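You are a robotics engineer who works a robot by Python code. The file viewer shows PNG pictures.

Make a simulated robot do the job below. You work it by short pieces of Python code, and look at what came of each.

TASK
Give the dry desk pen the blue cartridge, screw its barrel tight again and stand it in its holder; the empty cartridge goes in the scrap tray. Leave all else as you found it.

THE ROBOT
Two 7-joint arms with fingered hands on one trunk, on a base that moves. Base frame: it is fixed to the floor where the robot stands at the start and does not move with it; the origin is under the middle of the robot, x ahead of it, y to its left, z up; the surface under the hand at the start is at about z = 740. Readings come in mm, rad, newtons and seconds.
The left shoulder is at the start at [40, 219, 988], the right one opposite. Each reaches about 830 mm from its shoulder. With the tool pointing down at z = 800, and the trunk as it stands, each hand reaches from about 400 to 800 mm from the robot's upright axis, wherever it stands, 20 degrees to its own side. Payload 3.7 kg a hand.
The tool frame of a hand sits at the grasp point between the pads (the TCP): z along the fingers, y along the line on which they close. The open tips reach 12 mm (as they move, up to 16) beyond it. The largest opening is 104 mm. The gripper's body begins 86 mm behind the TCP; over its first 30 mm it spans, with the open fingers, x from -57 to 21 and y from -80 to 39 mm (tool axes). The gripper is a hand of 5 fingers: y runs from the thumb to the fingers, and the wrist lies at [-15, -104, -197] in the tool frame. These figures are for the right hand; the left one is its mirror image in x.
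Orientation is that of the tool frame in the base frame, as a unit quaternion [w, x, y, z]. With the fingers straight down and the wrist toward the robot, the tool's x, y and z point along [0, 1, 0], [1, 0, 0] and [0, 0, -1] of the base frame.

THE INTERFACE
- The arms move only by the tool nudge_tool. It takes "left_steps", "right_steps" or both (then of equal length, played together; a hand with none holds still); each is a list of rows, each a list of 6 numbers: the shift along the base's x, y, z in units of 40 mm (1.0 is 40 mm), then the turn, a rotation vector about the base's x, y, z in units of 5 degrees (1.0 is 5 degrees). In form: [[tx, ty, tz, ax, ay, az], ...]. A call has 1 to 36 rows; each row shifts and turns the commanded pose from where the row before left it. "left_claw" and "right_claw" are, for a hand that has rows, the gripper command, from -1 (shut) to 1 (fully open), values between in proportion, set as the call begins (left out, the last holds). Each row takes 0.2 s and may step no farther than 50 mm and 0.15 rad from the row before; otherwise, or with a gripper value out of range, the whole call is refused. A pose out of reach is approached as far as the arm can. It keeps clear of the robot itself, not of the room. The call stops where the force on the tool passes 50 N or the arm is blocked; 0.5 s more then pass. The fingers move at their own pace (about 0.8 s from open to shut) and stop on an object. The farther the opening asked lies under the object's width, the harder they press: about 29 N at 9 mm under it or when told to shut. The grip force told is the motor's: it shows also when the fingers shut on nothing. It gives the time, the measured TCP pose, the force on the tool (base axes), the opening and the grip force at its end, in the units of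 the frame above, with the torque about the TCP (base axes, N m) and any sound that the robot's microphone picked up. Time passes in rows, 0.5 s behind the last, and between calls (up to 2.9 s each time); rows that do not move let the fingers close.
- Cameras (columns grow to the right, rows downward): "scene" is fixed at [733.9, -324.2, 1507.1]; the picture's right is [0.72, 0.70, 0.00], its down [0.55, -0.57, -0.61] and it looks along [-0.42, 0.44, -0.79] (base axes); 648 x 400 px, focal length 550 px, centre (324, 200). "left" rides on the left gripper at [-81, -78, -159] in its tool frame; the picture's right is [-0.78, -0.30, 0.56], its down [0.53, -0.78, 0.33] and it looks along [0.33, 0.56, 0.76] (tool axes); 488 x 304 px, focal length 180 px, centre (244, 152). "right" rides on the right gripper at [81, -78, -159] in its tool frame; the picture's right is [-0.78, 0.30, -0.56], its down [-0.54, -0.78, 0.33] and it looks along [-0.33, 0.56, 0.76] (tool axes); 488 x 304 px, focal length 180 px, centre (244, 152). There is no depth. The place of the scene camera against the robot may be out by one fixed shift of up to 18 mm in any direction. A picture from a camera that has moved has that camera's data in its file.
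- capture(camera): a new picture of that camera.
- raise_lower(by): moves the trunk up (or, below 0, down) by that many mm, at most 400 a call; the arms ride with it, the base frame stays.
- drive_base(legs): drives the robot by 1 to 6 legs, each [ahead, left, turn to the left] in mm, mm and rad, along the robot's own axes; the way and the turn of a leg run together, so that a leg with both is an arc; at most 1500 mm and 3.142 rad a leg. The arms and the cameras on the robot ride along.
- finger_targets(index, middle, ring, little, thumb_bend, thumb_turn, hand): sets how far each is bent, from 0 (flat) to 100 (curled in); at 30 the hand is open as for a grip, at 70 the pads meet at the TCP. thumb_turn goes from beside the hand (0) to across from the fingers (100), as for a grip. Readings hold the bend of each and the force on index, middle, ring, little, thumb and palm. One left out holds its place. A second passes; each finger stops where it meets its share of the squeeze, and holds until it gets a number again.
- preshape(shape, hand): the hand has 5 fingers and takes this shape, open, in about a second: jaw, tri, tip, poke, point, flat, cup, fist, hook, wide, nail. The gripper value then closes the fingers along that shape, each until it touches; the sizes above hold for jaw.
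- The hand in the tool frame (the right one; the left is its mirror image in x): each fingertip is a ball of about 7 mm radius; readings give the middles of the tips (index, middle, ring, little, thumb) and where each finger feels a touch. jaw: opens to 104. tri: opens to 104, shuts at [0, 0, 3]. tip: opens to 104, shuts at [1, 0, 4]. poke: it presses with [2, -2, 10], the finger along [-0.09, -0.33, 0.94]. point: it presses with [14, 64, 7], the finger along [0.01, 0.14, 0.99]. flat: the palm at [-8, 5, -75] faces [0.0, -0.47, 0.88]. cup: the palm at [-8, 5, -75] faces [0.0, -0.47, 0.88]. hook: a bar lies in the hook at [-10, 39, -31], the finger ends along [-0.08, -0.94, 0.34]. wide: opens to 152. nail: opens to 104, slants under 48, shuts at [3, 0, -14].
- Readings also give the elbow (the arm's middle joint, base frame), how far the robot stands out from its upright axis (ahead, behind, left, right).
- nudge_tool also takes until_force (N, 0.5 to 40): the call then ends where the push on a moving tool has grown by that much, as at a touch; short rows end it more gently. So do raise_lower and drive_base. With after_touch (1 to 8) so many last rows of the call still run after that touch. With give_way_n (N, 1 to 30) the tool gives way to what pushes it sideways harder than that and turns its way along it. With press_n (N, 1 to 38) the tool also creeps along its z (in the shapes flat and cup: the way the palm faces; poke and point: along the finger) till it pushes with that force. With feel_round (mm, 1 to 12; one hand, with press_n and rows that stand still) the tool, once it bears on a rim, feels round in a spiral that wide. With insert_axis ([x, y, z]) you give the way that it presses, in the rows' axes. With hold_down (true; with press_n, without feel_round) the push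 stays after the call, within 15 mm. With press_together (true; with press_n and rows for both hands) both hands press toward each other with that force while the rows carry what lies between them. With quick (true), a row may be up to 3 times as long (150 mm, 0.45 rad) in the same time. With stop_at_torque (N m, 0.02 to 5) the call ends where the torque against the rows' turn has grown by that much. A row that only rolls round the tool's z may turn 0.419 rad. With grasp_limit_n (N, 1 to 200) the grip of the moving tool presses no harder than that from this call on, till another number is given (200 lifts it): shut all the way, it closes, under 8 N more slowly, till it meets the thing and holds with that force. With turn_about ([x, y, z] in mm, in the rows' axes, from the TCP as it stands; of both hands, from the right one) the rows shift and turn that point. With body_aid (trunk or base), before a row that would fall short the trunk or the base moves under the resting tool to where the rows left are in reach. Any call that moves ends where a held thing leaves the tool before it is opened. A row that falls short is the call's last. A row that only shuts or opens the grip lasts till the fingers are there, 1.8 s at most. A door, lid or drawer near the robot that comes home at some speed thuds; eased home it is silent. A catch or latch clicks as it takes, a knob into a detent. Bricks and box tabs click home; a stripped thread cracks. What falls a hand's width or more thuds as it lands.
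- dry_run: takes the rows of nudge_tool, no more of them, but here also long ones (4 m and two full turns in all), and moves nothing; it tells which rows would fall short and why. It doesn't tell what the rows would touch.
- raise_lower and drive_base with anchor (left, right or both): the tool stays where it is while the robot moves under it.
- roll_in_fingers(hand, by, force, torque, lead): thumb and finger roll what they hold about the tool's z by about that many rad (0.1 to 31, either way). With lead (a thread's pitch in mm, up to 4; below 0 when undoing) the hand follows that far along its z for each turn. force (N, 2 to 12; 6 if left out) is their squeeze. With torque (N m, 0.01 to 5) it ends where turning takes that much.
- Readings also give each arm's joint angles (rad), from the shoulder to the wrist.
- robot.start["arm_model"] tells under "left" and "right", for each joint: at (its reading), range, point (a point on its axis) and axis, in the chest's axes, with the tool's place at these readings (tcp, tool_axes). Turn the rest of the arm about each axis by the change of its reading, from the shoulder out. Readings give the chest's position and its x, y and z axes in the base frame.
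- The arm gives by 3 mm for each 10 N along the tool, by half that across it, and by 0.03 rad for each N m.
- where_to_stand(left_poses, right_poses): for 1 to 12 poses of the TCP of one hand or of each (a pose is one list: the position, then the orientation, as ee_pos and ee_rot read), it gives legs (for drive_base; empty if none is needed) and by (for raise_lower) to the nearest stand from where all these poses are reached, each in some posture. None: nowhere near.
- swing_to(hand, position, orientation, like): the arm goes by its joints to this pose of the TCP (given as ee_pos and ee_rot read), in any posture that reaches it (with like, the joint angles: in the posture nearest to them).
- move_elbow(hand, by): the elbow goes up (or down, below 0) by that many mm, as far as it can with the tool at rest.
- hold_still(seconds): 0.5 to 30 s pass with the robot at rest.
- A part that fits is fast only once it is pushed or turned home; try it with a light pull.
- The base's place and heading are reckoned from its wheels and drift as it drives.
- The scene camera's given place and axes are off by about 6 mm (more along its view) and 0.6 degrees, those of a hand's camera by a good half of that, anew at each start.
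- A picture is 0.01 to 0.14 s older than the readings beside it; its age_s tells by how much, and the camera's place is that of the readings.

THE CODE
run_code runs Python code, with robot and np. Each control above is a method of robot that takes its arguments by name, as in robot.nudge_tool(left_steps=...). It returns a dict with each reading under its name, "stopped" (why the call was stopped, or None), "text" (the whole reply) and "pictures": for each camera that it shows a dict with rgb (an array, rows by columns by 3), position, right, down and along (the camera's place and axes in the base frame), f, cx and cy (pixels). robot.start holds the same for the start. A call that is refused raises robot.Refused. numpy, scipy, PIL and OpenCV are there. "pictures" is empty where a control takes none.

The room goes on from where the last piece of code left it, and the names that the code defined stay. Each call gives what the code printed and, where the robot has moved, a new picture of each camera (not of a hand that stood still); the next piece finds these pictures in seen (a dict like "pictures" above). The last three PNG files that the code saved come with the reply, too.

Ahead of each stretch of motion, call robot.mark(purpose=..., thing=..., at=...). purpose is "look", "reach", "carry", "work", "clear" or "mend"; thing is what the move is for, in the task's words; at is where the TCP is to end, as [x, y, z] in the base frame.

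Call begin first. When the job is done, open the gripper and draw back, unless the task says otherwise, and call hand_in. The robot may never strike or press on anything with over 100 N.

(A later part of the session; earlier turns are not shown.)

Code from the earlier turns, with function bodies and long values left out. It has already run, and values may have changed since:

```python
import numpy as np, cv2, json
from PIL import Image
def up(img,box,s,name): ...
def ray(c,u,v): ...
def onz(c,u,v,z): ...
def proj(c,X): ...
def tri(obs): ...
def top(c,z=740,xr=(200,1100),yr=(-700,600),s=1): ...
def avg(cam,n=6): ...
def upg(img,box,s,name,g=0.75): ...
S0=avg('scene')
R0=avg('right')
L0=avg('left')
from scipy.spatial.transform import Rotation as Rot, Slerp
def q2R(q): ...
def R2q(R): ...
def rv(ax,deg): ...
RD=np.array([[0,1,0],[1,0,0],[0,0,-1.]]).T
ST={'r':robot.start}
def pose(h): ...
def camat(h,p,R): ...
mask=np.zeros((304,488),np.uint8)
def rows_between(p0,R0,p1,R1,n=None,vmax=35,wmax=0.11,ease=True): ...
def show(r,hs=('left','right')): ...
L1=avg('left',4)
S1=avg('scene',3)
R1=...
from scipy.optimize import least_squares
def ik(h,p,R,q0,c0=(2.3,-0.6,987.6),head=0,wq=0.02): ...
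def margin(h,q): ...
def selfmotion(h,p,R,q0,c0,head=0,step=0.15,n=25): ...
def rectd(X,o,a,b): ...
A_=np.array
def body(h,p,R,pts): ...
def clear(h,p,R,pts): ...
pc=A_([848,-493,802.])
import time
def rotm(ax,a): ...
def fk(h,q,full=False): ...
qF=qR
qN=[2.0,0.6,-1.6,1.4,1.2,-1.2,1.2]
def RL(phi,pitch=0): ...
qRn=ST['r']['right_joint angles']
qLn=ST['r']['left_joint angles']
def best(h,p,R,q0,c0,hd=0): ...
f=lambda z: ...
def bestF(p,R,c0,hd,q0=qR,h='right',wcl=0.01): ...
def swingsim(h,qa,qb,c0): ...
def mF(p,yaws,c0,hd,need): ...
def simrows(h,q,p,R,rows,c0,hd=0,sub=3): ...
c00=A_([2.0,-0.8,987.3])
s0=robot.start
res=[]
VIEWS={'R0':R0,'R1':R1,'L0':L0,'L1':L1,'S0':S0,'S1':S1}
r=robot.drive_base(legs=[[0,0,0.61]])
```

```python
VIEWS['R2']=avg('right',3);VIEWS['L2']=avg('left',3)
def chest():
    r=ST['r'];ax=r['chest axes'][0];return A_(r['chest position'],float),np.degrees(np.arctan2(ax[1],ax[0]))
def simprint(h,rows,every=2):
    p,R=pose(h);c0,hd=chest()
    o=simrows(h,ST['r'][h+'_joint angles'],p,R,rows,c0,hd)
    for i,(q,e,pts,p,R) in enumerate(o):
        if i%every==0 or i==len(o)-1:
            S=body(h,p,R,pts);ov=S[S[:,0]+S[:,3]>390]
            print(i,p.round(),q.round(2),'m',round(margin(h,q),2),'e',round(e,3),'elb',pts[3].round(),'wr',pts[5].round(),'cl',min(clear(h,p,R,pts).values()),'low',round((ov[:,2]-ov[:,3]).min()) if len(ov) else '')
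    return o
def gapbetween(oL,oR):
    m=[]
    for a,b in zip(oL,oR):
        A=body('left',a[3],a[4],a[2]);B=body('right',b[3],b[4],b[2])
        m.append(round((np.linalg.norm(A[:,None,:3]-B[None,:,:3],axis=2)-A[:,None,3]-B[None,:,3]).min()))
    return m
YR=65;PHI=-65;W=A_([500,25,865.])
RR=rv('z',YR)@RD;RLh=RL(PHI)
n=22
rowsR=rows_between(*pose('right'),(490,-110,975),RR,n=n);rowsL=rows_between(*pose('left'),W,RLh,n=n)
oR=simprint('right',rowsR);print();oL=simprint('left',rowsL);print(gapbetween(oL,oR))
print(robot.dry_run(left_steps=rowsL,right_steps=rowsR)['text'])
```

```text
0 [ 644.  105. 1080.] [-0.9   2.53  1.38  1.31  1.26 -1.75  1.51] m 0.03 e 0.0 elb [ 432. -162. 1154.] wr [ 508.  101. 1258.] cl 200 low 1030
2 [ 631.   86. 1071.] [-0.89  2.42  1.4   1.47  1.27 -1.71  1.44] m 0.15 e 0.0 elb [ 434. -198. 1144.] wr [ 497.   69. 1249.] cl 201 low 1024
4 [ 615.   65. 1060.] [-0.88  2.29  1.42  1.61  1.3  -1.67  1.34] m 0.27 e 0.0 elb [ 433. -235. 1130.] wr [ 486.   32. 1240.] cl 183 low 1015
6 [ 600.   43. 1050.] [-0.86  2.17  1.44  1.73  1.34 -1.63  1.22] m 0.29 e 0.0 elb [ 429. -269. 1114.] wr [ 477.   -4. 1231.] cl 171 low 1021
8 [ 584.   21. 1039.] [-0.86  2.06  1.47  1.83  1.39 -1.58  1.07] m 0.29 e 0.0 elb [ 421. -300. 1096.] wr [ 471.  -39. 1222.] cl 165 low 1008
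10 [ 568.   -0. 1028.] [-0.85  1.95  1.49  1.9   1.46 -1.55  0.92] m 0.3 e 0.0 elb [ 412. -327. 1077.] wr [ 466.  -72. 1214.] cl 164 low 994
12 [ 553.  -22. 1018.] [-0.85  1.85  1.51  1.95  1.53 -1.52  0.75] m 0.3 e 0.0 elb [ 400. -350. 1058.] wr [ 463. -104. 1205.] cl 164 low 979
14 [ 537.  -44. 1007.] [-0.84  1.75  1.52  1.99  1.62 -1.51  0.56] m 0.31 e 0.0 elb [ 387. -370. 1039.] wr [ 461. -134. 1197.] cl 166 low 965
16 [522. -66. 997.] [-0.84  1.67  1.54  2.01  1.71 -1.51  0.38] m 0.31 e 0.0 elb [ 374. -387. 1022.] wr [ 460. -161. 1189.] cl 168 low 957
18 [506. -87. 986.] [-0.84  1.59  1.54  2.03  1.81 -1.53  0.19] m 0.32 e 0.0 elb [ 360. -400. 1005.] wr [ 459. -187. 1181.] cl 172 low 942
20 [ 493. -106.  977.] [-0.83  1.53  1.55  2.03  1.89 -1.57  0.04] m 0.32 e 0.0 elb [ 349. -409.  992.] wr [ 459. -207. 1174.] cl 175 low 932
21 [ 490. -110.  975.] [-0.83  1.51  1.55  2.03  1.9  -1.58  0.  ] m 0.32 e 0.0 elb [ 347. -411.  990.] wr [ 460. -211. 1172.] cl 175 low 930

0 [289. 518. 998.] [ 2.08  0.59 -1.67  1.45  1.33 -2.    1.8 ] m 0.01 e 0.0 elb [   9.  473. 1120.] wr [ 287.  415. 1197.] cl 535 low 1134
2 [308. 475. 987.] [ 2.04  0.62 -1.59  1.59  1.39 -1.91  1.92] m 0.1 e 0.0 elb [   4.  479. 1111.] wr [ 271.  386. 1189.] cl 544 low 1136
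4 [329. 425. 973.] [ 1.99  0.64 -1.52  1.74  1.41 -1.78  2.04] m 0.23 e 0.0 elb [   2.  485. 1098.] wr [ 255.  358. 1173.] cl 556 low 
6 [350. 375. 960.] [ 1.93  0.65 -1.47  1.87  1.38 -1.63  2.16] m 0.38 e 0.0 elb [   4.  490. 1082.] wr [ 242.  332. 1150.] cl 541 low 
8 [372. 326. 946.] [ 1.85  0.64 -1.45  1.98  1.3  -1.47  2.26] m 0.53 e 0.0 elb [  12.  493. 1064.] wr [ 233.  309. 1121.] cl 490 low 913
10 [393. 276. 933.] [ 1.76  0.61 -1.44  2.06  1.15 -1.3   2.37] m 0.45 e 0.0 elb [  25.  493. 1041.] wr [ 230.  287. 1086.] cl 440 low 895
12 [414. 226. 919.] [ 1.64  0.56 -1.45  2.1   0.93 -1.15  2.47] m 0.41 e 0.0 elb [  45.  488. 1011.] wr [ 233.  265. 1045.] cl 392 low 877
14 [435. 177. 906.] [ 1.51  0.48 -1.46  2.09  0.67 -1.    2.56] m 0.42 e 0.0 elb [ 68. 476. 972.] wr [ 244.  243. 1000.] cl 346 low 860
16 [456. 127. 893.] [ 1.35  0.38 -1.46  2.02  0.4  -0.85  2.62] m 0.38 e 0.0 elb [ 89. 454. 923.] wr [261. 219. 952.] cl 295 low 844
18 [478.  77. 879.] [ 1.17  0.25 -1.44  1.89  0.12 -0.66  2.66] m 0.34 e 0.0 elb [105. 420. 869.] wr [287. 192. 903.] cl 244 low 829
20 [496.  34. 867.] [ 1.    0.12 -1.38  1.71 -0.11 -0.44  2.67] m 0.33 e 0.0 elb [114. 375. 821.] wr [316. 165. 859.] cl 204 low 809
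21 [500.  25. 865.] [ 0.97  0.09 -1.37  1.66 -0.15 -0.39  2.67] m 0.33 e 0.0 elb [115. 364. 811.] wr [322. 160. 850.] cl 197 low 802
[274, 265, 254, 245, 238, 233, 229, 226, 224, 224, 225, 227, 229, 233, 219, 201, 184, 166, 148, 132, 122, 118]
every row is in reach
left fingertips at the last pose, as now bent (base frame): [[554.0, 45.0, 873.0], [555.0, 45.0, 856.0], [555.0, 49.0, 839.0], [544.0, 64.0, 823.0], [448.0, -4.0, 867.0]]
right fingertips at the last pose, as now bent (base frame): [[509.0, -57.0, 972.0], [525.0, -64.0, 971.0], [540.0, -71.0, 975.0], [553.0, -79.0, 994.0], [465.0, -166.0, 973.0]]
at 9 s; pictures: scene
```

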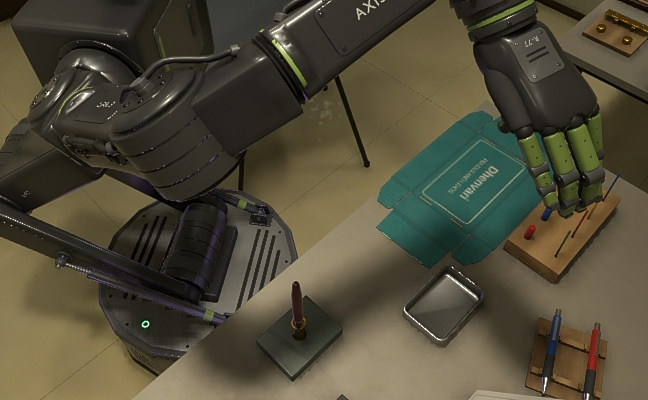

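```python
def simseq(h,seq,q=None,p=None,R=None,c=None,verbose=True):
    if p is None: p,R=pose(h)
    if q is None: q=ST['r'][h+'_joint angles']
    c0,hd=c or chest()
    for tg,Rt in seq:
        o=simrows(h,q,p,R,rows_between(p,R,tg,Rt),c0,hd)
        q,e,pts,p,R=o[-1]
        if verbose: print(A_(tg),q.round(2),'m',round(min(margin(h,x[0]) for x in o),2),'e',round(max(x[1] for x in o),3),'elb',pts[3].round(),'cl',min(min(clear(h,x[3],x[4],x[2]).values()) for x in o),'sk',min(clear(h,x[3],x[4],x[2])['sk'] for x in o))
    return q,p,R
for y in (25,35,45):
    Ry=rv('z',y)@RD;print('yaw',y)
    simseq('right',[((490,-110,975),Ry),((490,-110,905),Ry),((490,-110,980),Ry),((500,25,980),Ry),((500,25,1050),Ry),((490,-110,870),Ry),((500,25,970),Ry),((500,25,915),Ry),((500,25,970),Ry),((605,60,805),Ry)])
```

```text
yaw 25
[ 490 -110  975] [-0.74  1.57  1.51  2.24  1.57 -1.75  0.81] m 0.05 e 0.0 elb [ 357. -403. 1003.] cl 168 sk 168
[ 490 -110  905] [-0.84  1.43  1.4   2.37  1.42 -1.59  0.82] m 0.14 e 0.0 elb [ 332. -420.  970.] cl 164 sk 164
[ 490 -110  980] [-0.73  1.58  1.52  2.22  1.58 -1.76  0.81] m 0.15 e 0.0 elb [ 358. -402. 1005.] cl 166 sk 166
[500  25 980] [-0.86  2.01  1.44  2.11  1.51 -1.59  1.13] m 0.27 e 0.0 elb [ 418. -312. 1087.] cl 163 sk 163
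[ 500   25 1050] [-0.76  2.1   1.5   1.93  1.61 -1.7   1.03] m 0.31 e 0.0 elb [ 414. -296. 1117.] cl 172 sk 172
[ 490 -110  870] [-0.92  1.38  1.35  2.42  1.32 -1.5   0.82] m 0.09 e 0.0 elb [ 319. -428.  959.] cl 159 sk 159
[500  25 970] [-0.86  2.    1.42  2.13  1.49 -1.57  1.14] m 0.1 e 0.0 elb [ 418. -314. 1084.] cl 160 sk 160
[500  25 915] [-0.95  1.95  1.35  2.23  1.36 -1.48  1.21] m 0.2 e 0.0 elb [ 419. -322. 1063.] cl 150 sk 150
[500  25 970] [-0.86  2.    1.42  2.13  1.49 -1.57  1.14] m 0.25 e 0.0 elb [ 418. -314. 1084.] cl 156 sk 156
[605  60 805] [-1.15  2.08  1.08  1.9   1.13 -1.07  1.16] m 0.0 e 0.0 elb [ 446. -279. 1049.] cl 86 sk 122
yaw 35
[ 490 -110  975] [-0.75  1.54  1.53  2.2   1.64 -1.68  0.61] m 0.05 e 0.0 elb [ 351. -408.  995.] cl 167 sk 167
[ 490 -110  905] [-0.85  1.4   1.41  2.33  1.5  -1.52  0.6 ] m 0.18 e 0.0 elb [ 324. -425.  963.] cl 166 sk 166
[ 490 -110  980] [-0.75  1.55  1.53  2.19  1.64 -1.69  0.61] m 0.2 e 0.0 elb [ 353. -406.  998.] cl 168 sk 168
[500  25 980] [-0.87  1.96  1.45  2.09  1.55 -1.51  0.92] m 0.28 e 0.0 elb [ 414. -323. 1077.] cl 161 sk 161
[ 500   25 1050] [-0.77  2.06  1.51  1.92  1.66 -1.62  0.85] m 0.33 e 0.0 elb [ 413. -305. 1108.] cl 169 sk 169
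[ 490 -110  870] [-0.93  1.34  1.36  2.38  1.41 -1.42  0.59] m 0.14 e 0.0 elb [ 310. -432.  953.] cl 157 sk 157
[500  25 970] [-0.87  1.95  1.42  2.11  1.54 -1.48  0.93] m 0.14 e 0.0 elb [ 414. -325. 1074.] cl 160 sk 160
[500  25 915] [-0.96  1.9   1.36  2.21  1.41 -1.39  0.99] m 0.19 e 0.0 elb [ 413. -335. 1054.] cl 150 sk 150
[500  25 970] [-0.87  1.95  1.42  2.11  1.54 -1.48  0.93] m 0.24 e 0.0 elb [ 414. -325. 1074.] cl 155 sk 155
[605  60 805] [-1.15  2.04  1.08  1.87  1.21 -0.97  0.93] m 0.0 e 0.0 elb [ 442. -290. 1045.] cl 90 sk 122
yaw 45
[ 490 -110  975] [-0.78  1.52  1.54  2.15  1.72 -1.63  0.4 ] m 0.05 e 0.0 elb [ 348. -411.  990.] cl 166 sk 166
[ 490 -110  905] [-0.87  1.38  1.42  2.28  1.59 -1.46  0.38] m 0.24 e 0.0 elb [ 320. -427.  959.] cl 165 sk 165
[ 490 -110  980] [-0.77  1.53  1.55  2.14  1.72 -1.64  0.41] m 0.25 e 0.0 elb [ 349. -409.  993.] cl 167 sk 167
[500  25 980] [-0.88  1.93  1.46  2.07  1.62 -1.43  0.71] m 0.27 e 0.0 elb [ 412. -331. 1069.] cl 160 sk 160
[ 500   25 1050] [-0.79  2.03  1.52  1.89  1.73 -1.56  0.65] m 0.32 e 0.0 elb [ 412. -312. 1100.] cl 167 sk 167
[ 490 -110  870] [-0.95  1.32  1.37  2.32  1.52 -1.37  0.36] m 0.19 e 0.0 elb [ 305. -434.  950.] cl 156 sk 156
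[500  25 970] [-0.88  1.91  1.43  2.09  1.61 -1.41  0.72] m 0.2 e 0.0 elb [ 411. -334. 1066.] cl 159 sk 159
[500  25 915] [-0.97  1.85  1.37  2.18  1.48 -1.3   0.77] m 0.18 e 0.0 elb [ 409. -344. 1046.] cl 150 sk 150
[500  25 970] [-0.88  1.91  1.43  2.09  1.61 -1.41  0.72] m 0.22 e 0.0 elb [ 411. -334. 1066.] cl 155 sk 155
[605  60 805] [-1.15  2.02  1.08  1.84  1.34 -0.87  0.66] m 0.0 e 0.0 elb [ 439. -296. 1042.] cl 94 sk 119
at 9 s; pictures: none, as the robot has not moved
```

```python
def elbow_sim(h,q,p,R,by,c=None):
    c0,hd=c or chest()
    sm=selfmotion(h,p,R,q,c0,hd,0.05,30);z0=ik(h,p,R,q,c0,hd)[2][3][2]
    return min(sm,key=lambda t:abs(t[1][3][2]-z0-by))[0]
for y in (45,55,65):
  for by in (100,):
    Ry=rv('z',y)@RD;print('yaw',y,by)
    p0,R0_=pose('right');pm=A_([545,-35,1020.]);Rm=Slerp([0,1],Rot.from_matrix([R0_,Ry]))(0.62).as_matrix()
    q,p,R=simseq('right',[(pm,Rm)])
    q=elbow_sim('right',q,p,R,by);print(q.round(2))
    simseq('right',[((490,-110,975),Ry),((490,-110,905),Ry),((490,-110,980),Ry),((500,25,980),Ry),((500,25,1050),Ry),((490,-110,870),Ry),((500,25,970),Ry),((500,25,915),Ry),((500,25,970),Ry),((605,60,805),Ry)],q,p,R)
```

```text
yaw 45 100
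[ 545.  -35. 1020.] [-0.8   1.86  1.49  2.01  1.48 -1.63  0.95] m 0.05 e 0.0 elb [ 399. -350. 1063.] cl 168 sk 168
[ 0.03  2.12  0.41  2.01  1.73 -1.2   0.93]
[ 490 -110  975] [ 0.51  1.39  0.36  2.15  1.64 -1.81  0.42] m 0.2 e 0.0 elb [ 376. -385.  955.] cl 133 sk 133
[ 490 -110  905] [ 0.29  1.09  0.56  2.28  1.41 -1.93  0.35] m 0.08 e 0.0 elb [ 372. -355.  863.] cl 89 sk 89
[ 490 -110  980] [ 0.55  1.42  0.33  2.14  1.65 -1.8   0.43] m 0.08 e 0.0 elb [ 375. -387.  962.] cl 91 sk 91
[500  25 980] [-0.11  2.2   0.46  2.06  1.91 -0.97  0.62] m 0.32 e 0.0 elb [ 339. -336. 1178.] cl 158 sk 158
[ 500   25 1050] [-0.08  2.26  0.57  1.89  2.08 -1.11  0.49] m 0.3 e 0.0 elb [ 327. -327. 1197.] cl 274 sk 276
[ 490 -110  870] [ 0.08  1.05  0.64  2.32  1.35 -1.84  0.3 ] m 0.17 e 0.0 elb [ 347. -366.  843.] cl 100 sk 100
[500  25 970] [ 1.27  0.97 -0.47  2.09  1.32 -1.94  0.66] m 0.07 e 0.0 elb [ 459. -255.  950.] cl 66 sk 66
[500  25 915] [ 1.06  1.05 -0.45  2.18  1.26 -1.79  0.67] m 0.14 e 0.0 elb [ 443. -284.  924.] cl 61 sk 61
[500  25 970] [ 1.27  0.97 -0.47  2.09  1.32 -1.94  0.66] m 0.07 e 0.0 elb [ 459. -255.  950.] cl 63 sk 63
[605  60 805] [ 0.87  0.96 -0.58  1.84  1.01 -1.43  0.4 ] m 0.1 e 0.0 elb [ 436. -269.  879.] cl 49 sk 49
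yaw 55 100
[ 545.  -35. 1020.] [-0.81  1.83  1.5   1.99  1.52 -1.58  0.82] m 0.04 e 0.0 elb [ 396. -355. 1057.] cl 166 sk 166
[ 0.04  2.07  0.42  1.99  1.76 -1.18  0.8 ]
[ 490 -110  975] [ 0.43  1.4   0.43  2.09  1.73 -1.76  0.24] m 0.25 e 0.0 elb [ 372. -389.  955.] cl 136 sk 136
[ 490 -110  905] [ 0.24  1.11  0.59  2.22  1.51 -1.87  0.17] m 0.14 e 0.0 elb [ 367. -362.  866.] cl 95 sk 95
[ 490 -110  980] [ 0.45  1.43  0.4   2.08  1.74 -1.75  0.24] m 0.14 e 0.0 elb [ 371. -391.  962.] cl 97 sk 97
[500  25 980] [-0.13  2.15  0.47  2.02  2.01 -0.95  0.36] m 0.35 e 0.0 elb [ 345. -342. 1166.] cl 156 sk 156
[ 500   25 1050] [-0.11  2.22  0.57  1.85  2.17 -1.1   0.26] m 0.34 e 0.0 elb [ 334. -331. 1187.] cl 251 sk 251
[ 490 -110  870] [ 0.09  1.04  0.65  2.26  1.44 -1.82  0.12] m 0.19 e 0.0 elb [ 347. -364.  841.] cl 100 sk 100
[500  25 970] [ 1.24  0.99 -0.44  2.05  1.41 -1.87  0.49] m 0.14 e 0.0 elb [ 456. -263.  947.] cl 66 sk 66
[500  25 915] [ 1.03  1.07 -0.41  2.14  1.36 -1.71  0.48] m 0.21 e 0.0 elb [ 439. -292.  922.] cl 62 sk 62
[500  25 970] [ 1.24  0.99 -0.43  2.05  1.41 -1.87  0.49] m 0.14 e 0.0 elb [ 456. -262.  947.] cl 63 sk 63
[605  60 805] [ 0.86  0.96 -0.54  1.78  1.12 -1.4   0.18] m 0.17 e 0.0 elb [ 435. -270.  877.] cl 48 sk 48
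yaw 65 100
[ 545.  -35. 1020.] [-0.83  1.81  1.52  1.97  1.56 -1.54  0.7 ] m 0.04 e 0.0 elb [ 394. -359. 1052.] cl 165 sk 165
[ 0.04  2.03  0.43  1.97  1.8  -1.16  0.66]
[ 490 -110  975] [ 0.36  1.43  0.46  2.03  1.83 -1.71  0.05] m 0.3 e 0.0 elb [ 368. -393.  961.] cl 143 sk 143
[ 490 -110  905] [ 0.21  1.14  0.59  2.15  1.62 -1.82  0.  ] m 0.19 e 0.0 elb [ 365. -368.  873.] cl 101 sk 101
[ 490 -110  980] [ 0.38  1.45  0.43  2.02  1.84 -1.7   0.05] m 0.19 e 0.0 elb [ 367. -394.  967.] cl 103 sk 103
[500  25 980] [-0.16  2.12  0.48  1.97  2.13 -0.96  0.09] m 0.39 e 0.0 elb [ 351. -344. 1157.] cl 160 sk 160
[ 500   25 1050] [-0.14  2.2   0.58  1.8   2.27 -1.11  0.02] m 0.36 e 0.0 elb [ 341. -331. 1181.] cl 251 sk 251
[ 490 -110  870] [ 0.07  1.07  0.65  2.19  1.54 -1.78 -0.05] m 0.22 e 0.0 elb [ 347. -369.  847.] cl 103 sk 103
[500  25 970] [ 1.22  1.01 -0.43  1.99  1.5  -1.81  0.31] m 0.2 e 0.0 elb [ 454. -268.  946.] cl 66 sk 66
[500  25 915] [ 1.01  1.09 -0.4   2.09  1.46 -1.65  0.29] m 0.27 e 0.0 elb [ 436. -297.  923.] cl 64 sk 64
[500  25 970] [ 1.22  1.01 -0.43  1.99  1.5  -1.81  0.31] m 0.2 e 0.0 elb [ 454. -268.  946.] cl 64 sk 64
[605  60 805] [ 0.87  0.95 -0.53  1.72  1.24 -1.39 -0.04] m 0.22 e 0.0 elb [ 436. -268.  878.] cl 49 sk 49
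at 9 s; pictures: none, as the robot has not moved
```

```python
res=[]
for hd in (0,20,35,55):
 for bx in (130,180,230):
  for by in (-200,-280,-360,-440):
   for dz in (180,235):
    for y in (0,25):
     c0=A_([bx,by,987.6+dz]);R=rv('z',y)@RD
     for nm,q0 in (('N',qN),('F',qF)):
      sm=selfmotion('right',pc,R,q0,c0,hd,0.2,10)
      sm=[(clear('right',pc,R,pts),q,pts) for q,pts in sm if margin('right',q)>0.1]
      if sm:
        b=max(sm,key=lambda t:t[0]['sk']);res.append((b[0]['sk'],nm,hd,bx,by,dz,y,b[1].round(2).tolist(),b[2][3].round().tolist(),min(s[0]['sk'] for s in sm),b[0]['cab'],b[0]['ct']))
res.sort(key=lambda t:-t[0])
for nm in 'NF':
  for bx in (130,180,230):
    for x in [x for x in res if x[1]==nm and x[3]==bx][:5]: print(x)
```

```text
(56, 'N', 55, 130, -360, 235, 25, [0.21, 1.64, -1.18, 1.39, 0.42, -0.07, 1.6], [595.0, -630.0, 1229.0], 48, 157, 65)
(56, 'N', 55, 130, -440, 235, 25, [1.6, 1.51, -2.42, 1.45, 0.7, -0.28, 1.31], [608.0, -688.0, 1210.0], 50, 121, 65)
(53, 'N', 55, 130, -360, 180, 25, [0.19, 1.79, -1.14, 1.51, 0.98, -0.08, 1.1], [587.0, -635.0, 1221.0], -53, 154, 65)
(52, 'N', 35, 130, -440, 235, 25, [1.56, 0.91, -2.44, 1.21, 1.05, -0.23, 1.16], [594.0, -677.0, 1206.0], -33, 126, 65)
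(48, 'N', 55, 130, -440, 180, 25, [0.09, 1.68, -0.81, 1.56, 0.93, -0.35, 1.09], [597.0, -705.0, 1189.0], 32, 102, 65)
(66, 'N', 55, 180, -360, 235, 25, [0.51, 1.72, -1.54, 1.62, -0.15, -0.21, 2.17], [633.0, -645.0, 1247.0], -45, 153, 65)
(66, 'N', 55, 180, -440, 235, 25, [0.38, 1.61, -1.22, 1.66, 0.38, -0.39, 1.62], [646.0, -708.0, 1219.0], 63, 114, 65)
(64, 'N', 55, 180, -440, 180, 25, [0.13, 1.77, -0.96, 1.78, 0.51, -0.38, 1.58], [641.0, -709.0, 1216.0], 33, 112, 65)
(62, 'N', 35, 180, -440, 235, 25, [1.58, 1.02, -2.4, 1.46, 0.63, -0.37, 1.5], [633.0, -710.0, 1211.0], -27, 110, 65)
(61, 'N', 55, 180, -360, 180, 25, [0.46, 1.86, -1.42, 1.73, 0.23, -0.18, 1.81], [618.0, -655.0, 1234.0], -48, 147, 65)
(76, 'N', 55, 230, -200, 235, 25, [0.25, 1.8, -1.82, 1.5, 1.62, 0.56, 0.5], [677.0, -488.0, 1274.0], 51, 181, 65)
(76, 'N', 55, 230, -440, 235, 25, [0.69, 1.65, -1.6, 1.86, 0.16, -0.51, 1.83], [688.0, -719.0, 1229.0], 71, 111, 65)
(75, 'N', 55, 230, -360, 235, 25, [0.54, 1.77, -1.64, 1.81, -0.31, -0.35, 2.32], [675.0, -653.0, 1261.0], -27, 152, 65)
(75, 'N', 55, 230, -440, 180, 25, [0.17, 1.83, -1.07, 1.97, 0.24, -0.49, 1.88], [685.0, -713.0, 1232.0], 23, 116, 65)
(72, 'N', 35, 230, -440, 235, 25, [1.61, 1.09, -2.43, 1.68, 0.41, -0.51, 1.69], [675.0, -731.0, 1215.0], -10, 100, 65)
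(66, 'F', 55, 130, -280, 180, 25, [-1.01, 2.1, -0.87, 1.39, 1.78, 0.71, 0.94], [637.0, -427.0, 1236.0], 45, 181, 65)
(65, 'F', 55, 130, -280, 235, 25, [-0.97, 1.85, -0.6, 1.27, 1.61, 0.47, 0.83], [624.0, -492.0, 1253.0], 48, 181, 65)
(63, 'F', 55, 130, -440, 180, 25, [-0.64, 1.93, -0.41, 1.56, 0.16, -0.16, 2.18], [620.0, -643.0, 1241.0], 35, 153, 65)
(59, 'F', 55, 130, -200, 235, 25, [-0.93, 1.7, -0.71, 1.05, 1.31, 0.59, 1.07], [608.0, -448.0, 1229.0], 50, 181, 65)
(58, 'F', 55, 130, -360, 235, 25, [-0.24, 1.67, -0.79, 1.39, -0.25, -0.07, 2.33], [601.0, -621.0, 1236.0], 50, 163, 65)
(75, 'F', 55, 180, -440, 235, 25, [-0.85, 1.84, -0.26, 1.67, -0.11, -0.35, 2.39], [674.0, -651.0, 1261.0], 63, 154, 65)
(74, 'F', 55, 180, -440, 180, 25, [-0.54, 1.99, -0.57, 1.78, -0.12, -0.32, 2.5], [665.0, -641.0, 1262.0], 34, 158, 65)
(73, 'F', 55, 180, -200, 235, 25, [-0.79, 1.79, -0.98, 1.3, 1.65, 0.7, 0.77], [663.0, -437.0, 1252.0], 45, 181, 65)
(72, 'F', 55, 180, -280, 180, 25, [-0.34, 1.98, -1.17, 1.61, 1.76, 0.46, 0.56], [650.0, -510.0, 1268.0], 54, 181, 65)
(72, 'F', 55, 180, -360, 235, 25, [-0.25, 1.76, -0.92, 1.62, -0.59, -0.26, 2.75], [652.0, -615.0, 1264.0], 52, 168, 65)
(76, 'F', 55, 230, -200, 180, 25, [-0.11, 1.95, -1.58, 1.62, 1.64, 0.66, 0.59], [684.0, -458.0, 1267.0], 49, 181, 65)
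(76, 'F', 55, 230, -200, 235, 25, [0.13, 1.79, -1.74, 1.5, 1.65, 0.59, 0.5], [682.0, -482.0, 1274.0], 47, 181, 65)
(76, 'F', 55, 230, -360, 180, 25, [0.03, 1.96, -1.22, 1.92, -0.49, -0.36, 2.66], [679.0, -623.0, 1272.0], -27, 166, 65)
(76, 'F', 55, 230, -360, 235, 25, [0.27, 1.77, -1.43, 1.81, -0.41, -0.38, 2.47], [683.0, -641.0, 1268.0], 54, 159, 65)
(76, 'F', 55, 230, -440, 180, 25, [0.08, 1.84, -1.0, 1.97, 0.21, -0.48, 1.94], [688.0, -707.0, 1237.0], 32, 120, 65)
at 9 s; pictures: none, as the robot has not moved
```

```python
YR=50;RR=rv('z',YR)@RD
robot.mark(purpose='reach',thing='desk pen',at=[490,-110,975])
r=robot.preshape(shape='tip',hand='right');ST['r']=r
r=robot.preshape(shape='tri',hand='left');ST['r']=r
def claw(mm): return float(np.clip(mm/52-1,-1,1))
n=20
rowsR=rows_between(*pose('right'),(490,-110,975),RR,n=n);rowsL=rows_between(*pose('left'),W,RLh,n=n)
r=robot.nudge_tool(left_steps=rowsL,right_steps=rowsR,left_claw=claw(46),right_claw=claw(40));show(r)
for k_ in ['right_joint angles','left_joint angles','right_elbow','left_elbow','right_fingertips','left_fingertips','right_bend','left_bend','chest position']: print(k_,r[k_])
R3=avg('right',4);L3=avg('left',4);S3=avg('scene',3);VIEWS.update(R3=R3,L3=L3,S3=S3)
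upg(R3['rgb'],(0,0,488,304),3.2,'a.png');upg(L3['rgb'],(0,0,488,304),3.2,'b.png')
```

```text
t 15.8 stopped None
left pos [498.5, 25.1, 866.7] rot [0.596, 0.379, 0.597, -0.381] F [0.0, -0.3, -0.1] T [-0.02, 0.0, 0.01] gap 45.5 gf 0.0 ff [0.0, 0.0, 0.1, 0.1, 0.1, 0.0]
right pos [489.6, -110.9, 974.5] rot [0.002, 0.343, 0.939, 0.0] F [0.6, 0.2, 0.6] T [0.01, 0.03, 0.02] gap 39.6 gf 0.0 ff [0.1, 0.0, 0.0, 0.0, 0.0, 0.0]
   left joints allow a turn about the tool's z of [0.698, -2.967]
   right joints allow a turn about the tool's z of [2.967, -2.967]
right_joint angles [-0.677, 1.515, 1.438, 2.135, 1.756, -1.614, 0.318]
left_joint angles [0.923, 0.093, -1.318, 1.674, -0.084, -0.38, 2.557]
right_elbow [348.0, -412.7, 992.9]
left_elbow [106.8, 361.0, 804.3]
right_fingertips [[0.6, 28.4, 4.1], [-9.0, -3.5, -47.0], [-25.2, -6.5, -55.3], [-36.4, -8.4, -61.4], [-0.8, -27.7, 2.7]]
left_fingertips [[-8.5, 29.5, 4.5], [9.1, 28.8, 3.9], [24.8, -7.1, -54.8], [35.9, -9.6, -62.0], [0.0, -30.5, 3.0]]
right_bend [54.0, 93.0, 95.0, 96.0, 55.0, 100.0]
left_bend [52.0, 53.0, 95.0, 96.0, 52.0, 100.0]
chest position [2.2, -1.1, 990.1]
at 16 s; pictures: scene, right, left, a.png, b.png
```

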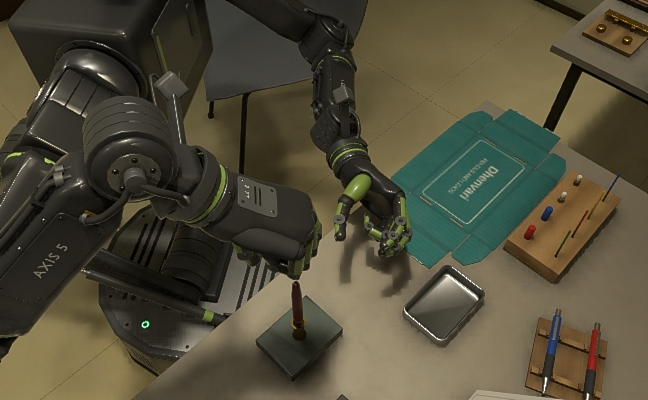

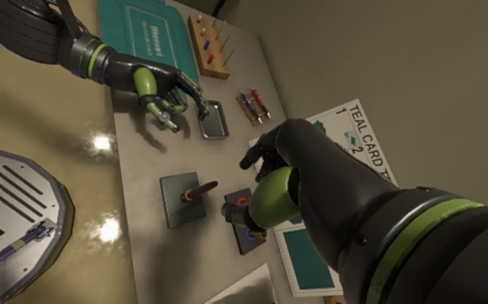

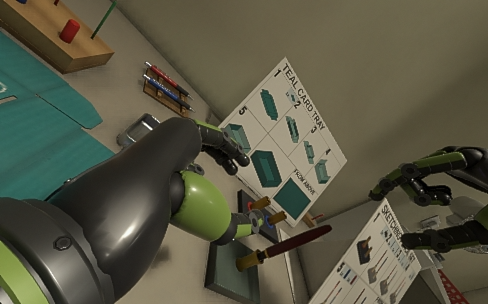

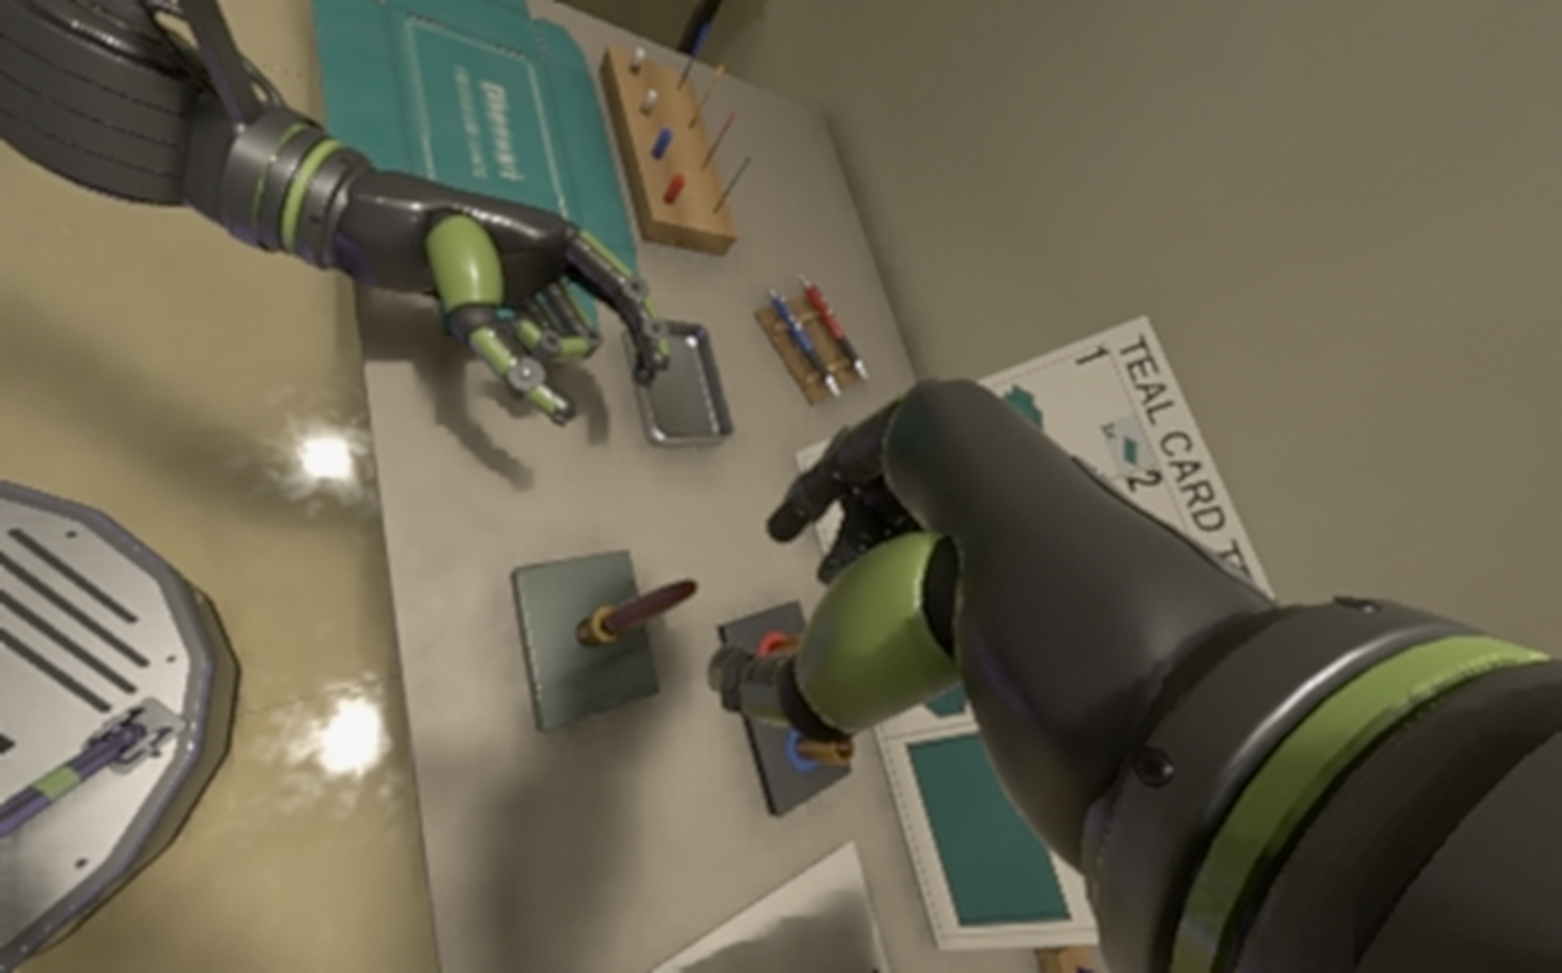

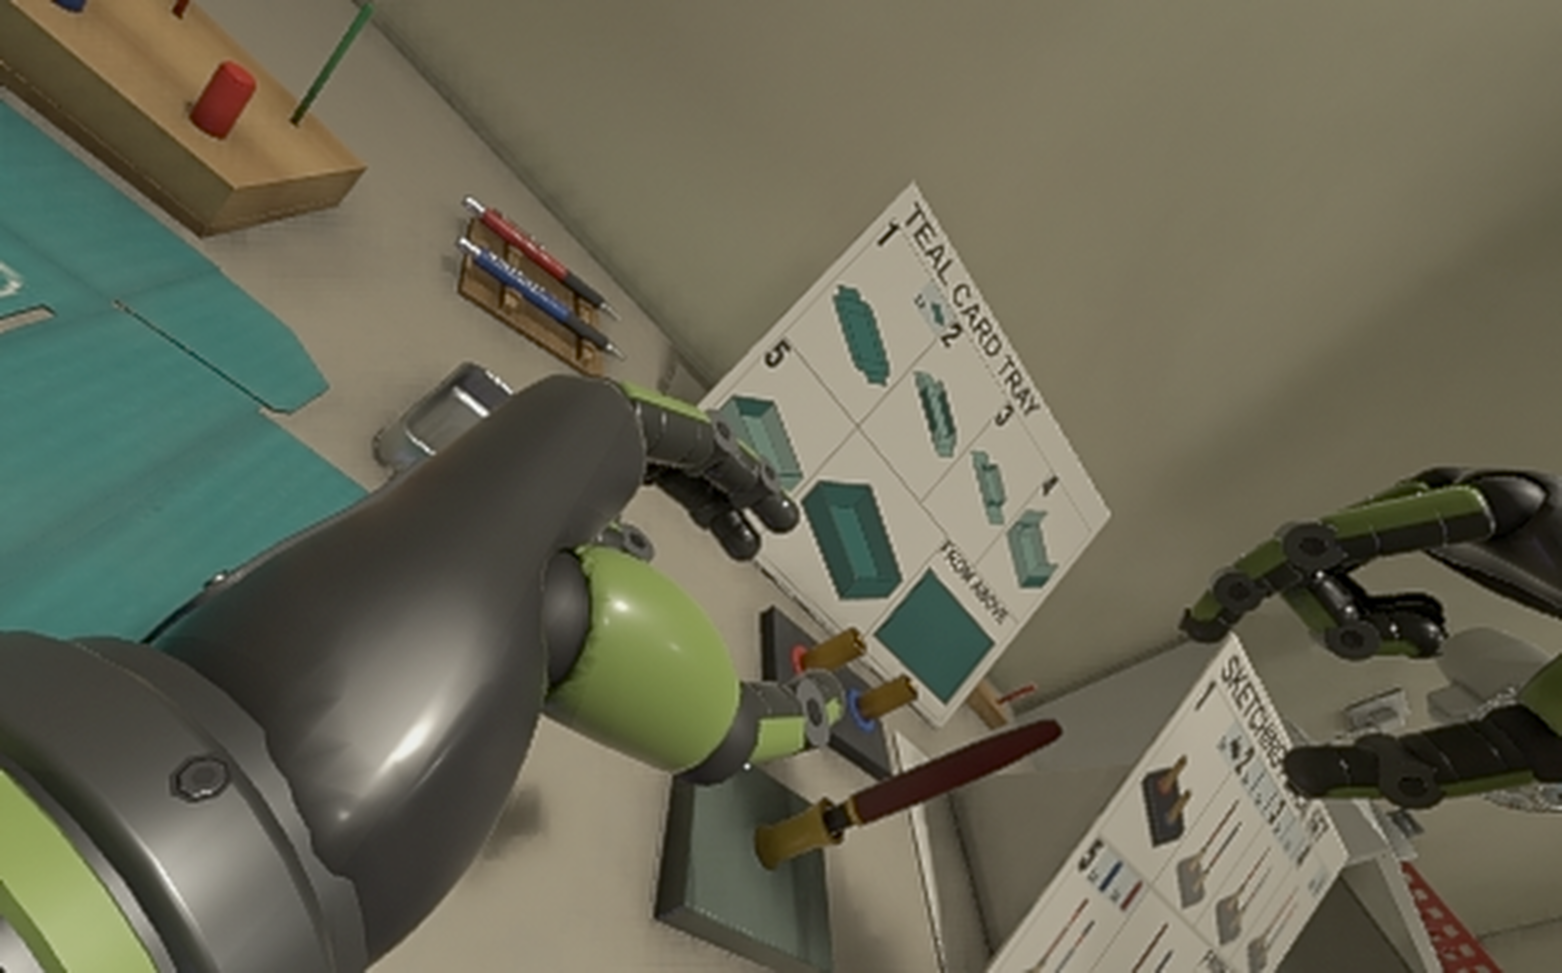

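```python
FEAT={'H1':(535,-55,752),'H2':(535,-160,752),'H3':(455,-160,752),'H4':(455,-55,752),
 'P1':(671,-121,748),'P2':(673,-262,748),'P3':(598,-262,748),'P4':(597,-123,748),
 'Cbl':(722,9,741),'Cbr':(716,-409,741),'Ctr':(866,-411,1001),'Ctl':(872,8,1001),
 'Kbl':(475,-305,740),'Ktl':(628,-307,998),'Kf':(667,-307,740),
 'B1':(708,232,762),'B2':(614,232,762),'B3':(614,437,762),'B4':(708,437,762),'pen':(492,-110,918)}
def montage(items,name,half=9,s=9,cols=8,g=0.7):
    tiles=[]
    for lab,c,uv,mk in items:
        u0=int(round(uv[0]))-half;v0=int(round(uv[1]))-half
        im=cv2.copyMakeBorder(c['rgb'],40,40,40,40,cv2.BORDER_CONSTANT)[v0+40:v0+40+2*half,u0+40:u0+40+2*half]
        im=im.astype(float)/255;im=(np.clip(im/max(im.max(),0.2),0,1)**g*255).astype(np.uint8)
        t=cv2.resize(im,None,fx=s,fy=s,interpolation=cv2.INTER_CUBIC)
        for (mu,mv),col in mk:
            cv2.drawMarker(t,(int((mu-u0)*s),int((mv-v0)*s)),col,cv2.MARKER_CROSS,9,1)
        t=cv2.copyMakeBorder(t,14,2,1,1,cv2.BORDER_CONSTANT)
        cv2.putText(t,f'{lab} {u0},{v0}',(2,11),0,0.38,(255,255,255));tiles.append(t)
    while len(tiles)%cols: tiles.append(np.zeros_like(tiles[0]))
    Image.fromarray(np.vstack([np.hstack(tiles[i:i+cols]) for i in range(0,len(tiles),cols)])).save(name)
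maskR=mask[:,::-1]
items=[]
for f_,X in FEAT.items():
    for vn in ['R0','R1','R2','R3','L0','L1','L3','S0']:
        c=VIEWS[vn];Xf=A_(X,float)+(A_([-16,-6,0]) if vn=='S0' else 0)
        if (Xf-c['position'])@c['along']<50: continue
        u,v=proj(c,Xf);H_,W_=c['rgb'].shape[:2]
        if not(3<u<W_-3 and 3<v<H_-3): continue
        if vn[0]=='R' and maskR[int(v),int(u)] and u>260: continue
        if vn[0]=='L' and mask[int(v),int(u)] and u<228: continue
        items.append((f_+' '+vn,c,(u,v),[((u,v),(0,255,255))]))
print(len(items))
montage(items[:48],'a.png');montage(items[48:],'b.png')
```

```text
85
at 16 s; pictures: a.png, b.png
```

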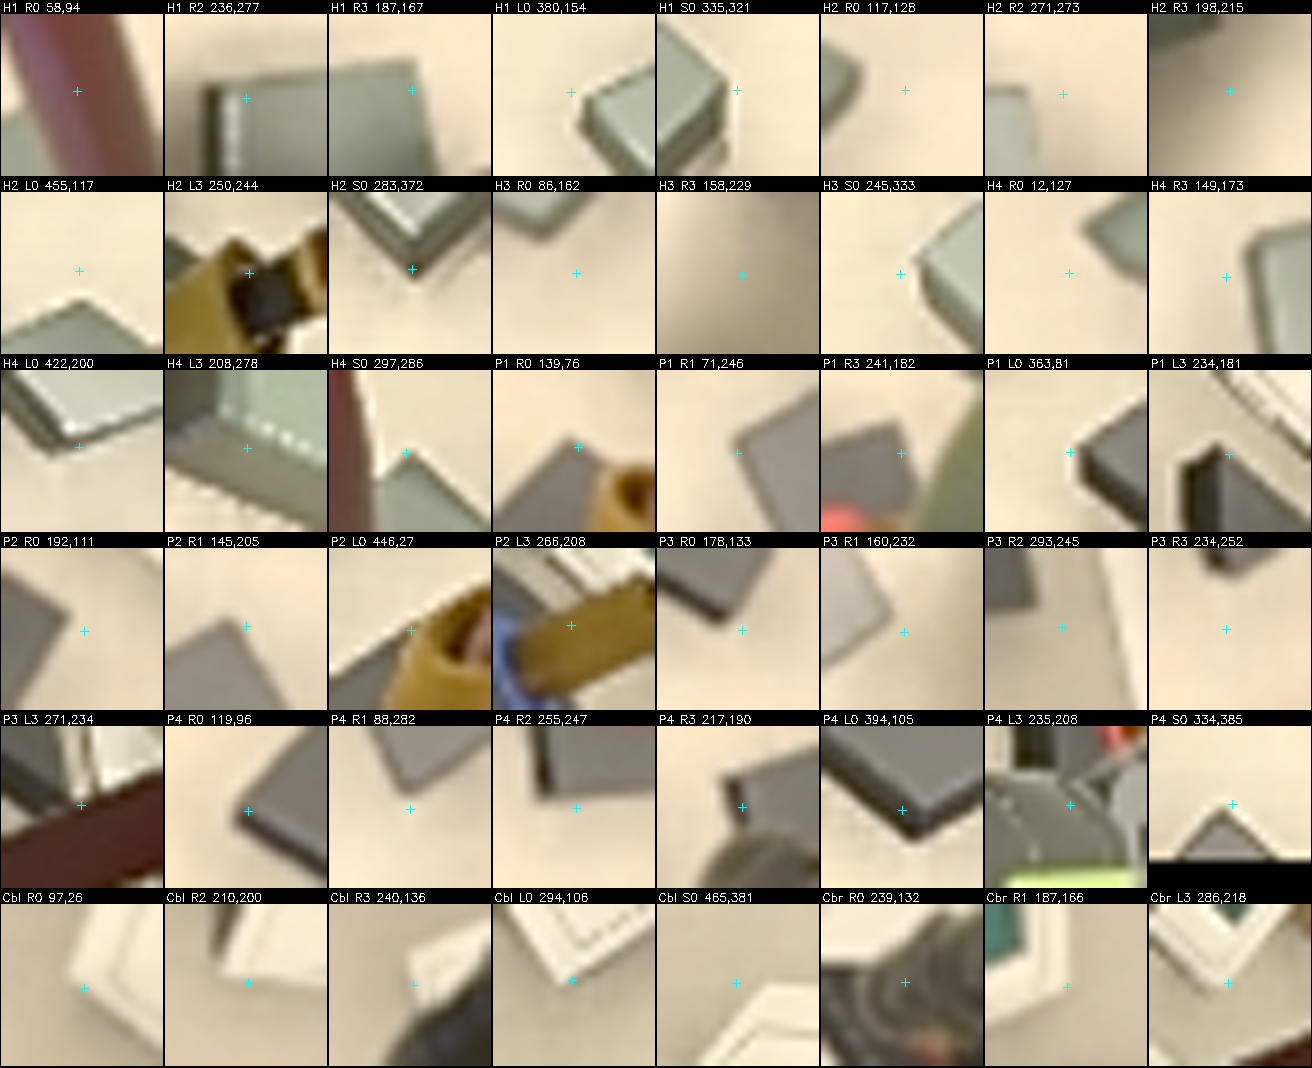

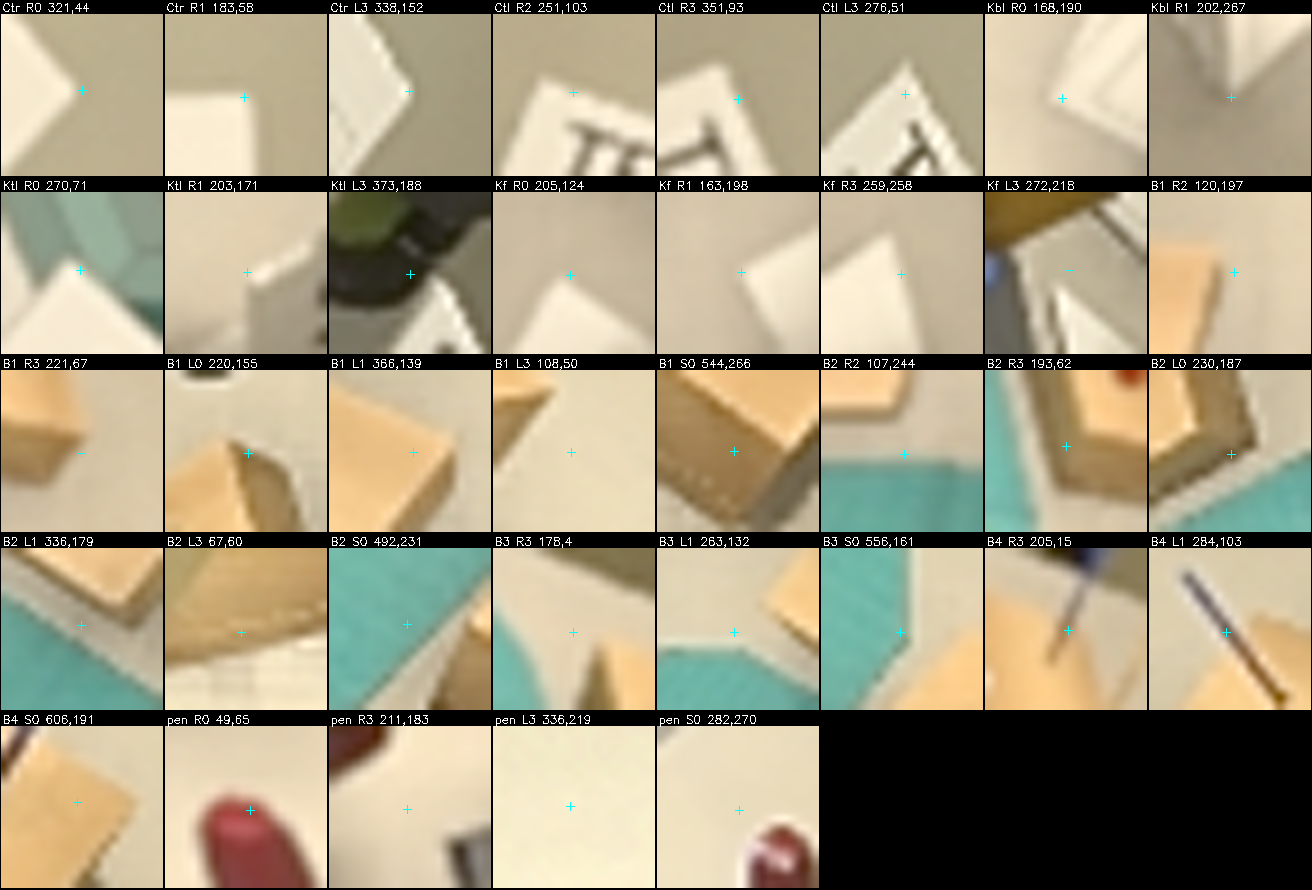

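```python
def frommont(items,pts,half=9,s=9,cols=8):
    out=[];tw=2*half*s+2;th=2*half*s+16
    for X,Y in pts:
        col=X//tw;row=Y//th;lab,c,uv,_=items[row*cols+col]
        u0=int(round(uv[0]))-half;v0=int(round(uv[1]))-half
        f_,vn=lab.split();out.append((f_,vn,u0+(X-tw*col-1+.5)/s,v0+(Y-th*row-14+.5)/s))
    return out
OB=frommont(items[:48],[(228,85),(414,59),(588,101),(727,82),(862,66),(1028,87),(80,299),(417,236),(541,235),(918,258),(1083,226),(1257,242),(72,436),(218,413),(410,453),(571,436),(734,438),(898,421),(1085,441),(1218,444),(71,614),(229,618),(724,612),(893,613),(1037,607),(1231,577),(238,805),(409,797),(552,799),(738,776),(916,821),(1222,808),(68,975),(219,975),(407,953),(564,988),(765,983),(1070,989),(1218,990)])
OB+=frommont(items[48:],[(78,91),(251,93),(412,90),(541,77),(722,63),(907,62),(1051,96),(1231,97),(74,258),(250,286),(438,280),(563,277),(739,273),(891,234),(1057,286),(1219,244),(85,434),(228,439),(456,440),(556,389),(786,450),(896,408),(1083,430),(1197,424),(122,602),(603,640),(765,601),(137,802),(1256,614)])
STAND={'R0':0,'R1':0,'L0':0,'L1':0,'S0':-1,'S1':-1,'S3':-1,'R2':1,'L2':1,'R3':1,'L3':1}
def Cm(c): return np.stack([c['right'],c['down'],c['along']],1)
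def corr(c,x6,drift=None,noise=None):
    M=Cm(c);p=A_(c['position'],float)+M@x6[:3];M=M@Rot.from_rotvec(x6[3:]).as_matrix()
    if noise is not None: p=p+noise[:3];M=Rot.from_rotvec(noise[3:]).as_matrix()@M
    if drift is not None:
        D=rotm((0,0,1),drift[2]);p=D@p+[drift[0],drift[1],0];M=D@M
    o=dict(c);o.update(position=p,right=M[:,0],down=M[:,1],along=M[:,2]);return o
def runBA(OB,ref=1,extra=None,verbose=True):
    fs=sorted({o[0] for o in OB});vs=sorted({o[1] for o in OB});sts=sorted({STAND[v] for v in vs}-{-1,ref})
    nv=len(vs);nf=len(fs);ns=len(sts)
    def unpack(x):
        E={'R':x[0:6],'L':x[6:12],'S':x[12:18]};D={s:x[18+3*i:21+3*i] for i,s in enumerate(sts)};o=18+3*ns
        N=x[o:o+6*nv].reshape(nv,6);X=x[o+6*nv:].reshape(nf,3)
        C={v:corr(VIEWS[v],E[v[0]],D.get(STAND[v]),N[i] if v[0]!='S' else None) for i,v in enumerate(vs)}
        return E,D,N,X,C
    def res(x):
        E,D,N,X,C=unpack(x);r=[]
        for f_,v,u,w in OB: r+=list((proj(C[v],X[fs.index(f_)])-[u,w])/0.35)
        for k_ in 'RL': r+=list(E[k_][:3]/2.5)+list(E[k_][3:]/0.006)
        r+=list(E['S'][:3]/14)+list(E['S'][3:]/0.01)
        for s in sts: r+=list(D[s]/[8,8,0.015])
        r+=list((N/[.5,.5,.5,.001,.001,.001]).ravel())
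        if extra: r+=list(extra(E))
        return A_(r)
    x0=np.r_[np.zeros(18+3*ns+6*nv),A_([FEAT[f_] for f_ in fs],float).ravel()]
    sol=least_squares(res,x0,loss='soft_l1',f_scale=2,x_scale='jac',max_nfev=40)
    E,D,N,X,C=unpack(sol.x);cov=np.linalg.inv(sol.jac.T@sol.jac);sd=np.sqrt(np.diag(cov))
    rr=res(sol.x)[:2*len(OB)].reshape(-1,2)*0.35
    if verbose:
        for i,k_ in enumerate('RLS'): print(k_,E[k_][:3].round(2),np.degrees(E[k_][3:]).round(2),'sd',sd[6*i:6*i+3].round(2),np.degrees(sd[6*i+3:6*i+6]).round(2))
        print({s:(D[s][:2].round(1),round(np.degrees(D[s][2]),2)) for s in D},'rms',np.sqrt((rr**2).mean()).round(2))
        print([(o[0],o[1],r_.round(1)) for o,r_ in zip(OB,rr) if np.abs(r_).max()>0.7])
        print({f_:X[i].round(1).tolist() for i,f_ in enumerate(fs)})
    return E,D,dict(zip(fs,X)),C
E,D,XF,CC=runBA(OB)
# fingertip check
r=ST['r'];it=[]
for h in ('right','left'):
    p,R=pose(h)
    for nm,i in (('idx',0),('mid',1),('thb',4)):
        if h=='right' and i==1: continue
        X=p+R@A_(r[h+'_fingertips'][i])
        for vn in ('R3','L3'):
            uv=proj(CC[vn],X);it.append((h[0]+nm+' '+vn,VIEWS[vn],uv,[(uv,(0,255,255)),(proj(VIEWS[vn],X),(255,0,0))]))
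montage(it,'a.png',half=14,s=9,cols=5,g=0.55)
upg(L3['rgb'],(225,210,345,285),12,'b.png',0.6);upg(R3['rgb'],(170,170,230,210),18,'c.png',0.6)
```

```text
R [ 1.11 -0.32 -3.23] [-0.13  0.17  0.02] sd [1.05 1.03 0.85] [0.1  0.13 0.1 ]
L [1.69 1.57 6.51] [ 0.46  0.09 -0.46] sd [1.15 1.23 0.76] [0.15 0.15 0.11]
S [20.36  3.72 16.78] [-0.24  0.06 -0.32] sd [4.51 5.55 2.78] [0.4  0.3  0.19]
{0: (array([-0.2, -0.3]), np.float64(0.54))} rms 0.22
[('P3', 'R0', array([1.1, 0.1]))]
{'B1': [711.1, 235.5, 768.0], 'B2': [621.5, 235.5, 768.3], 'B3': [625.3, 438.0, 764.3], 'B4': [712.0, 436.0, 767.7], 'Cbl': [722.4, 17.7, 743.2], 'Cbr': [716.0, -401.3, 744.6], 'Ctl': [870.9, 16.4, 1005.1], 'Ctr': [866.9, -403.6, 1004.6], 'H1': [535.8, -50.0, 756.5], 'H2': [535.2, -148.1, 756.9], 'H3': [459.4, -148.0, 753.0], 'H4': [461.6, -49.8, 757.3], 'Kbl': [475.2, -298.9, 746.5], 'Kf': [666.5, -300.3, 742.6], 'Ktl': [625.6, -298.5, 1003.6], 'P1': [671.5, -114.9, 753.6], 'P2': [676.2, -252.1, 751.9], 'P3': [602.1, -254.2, 751.2], 'P4': [597.5, -116.6, 749.9]}
at 16 s; pictures: a.png, b.png, c.png
```

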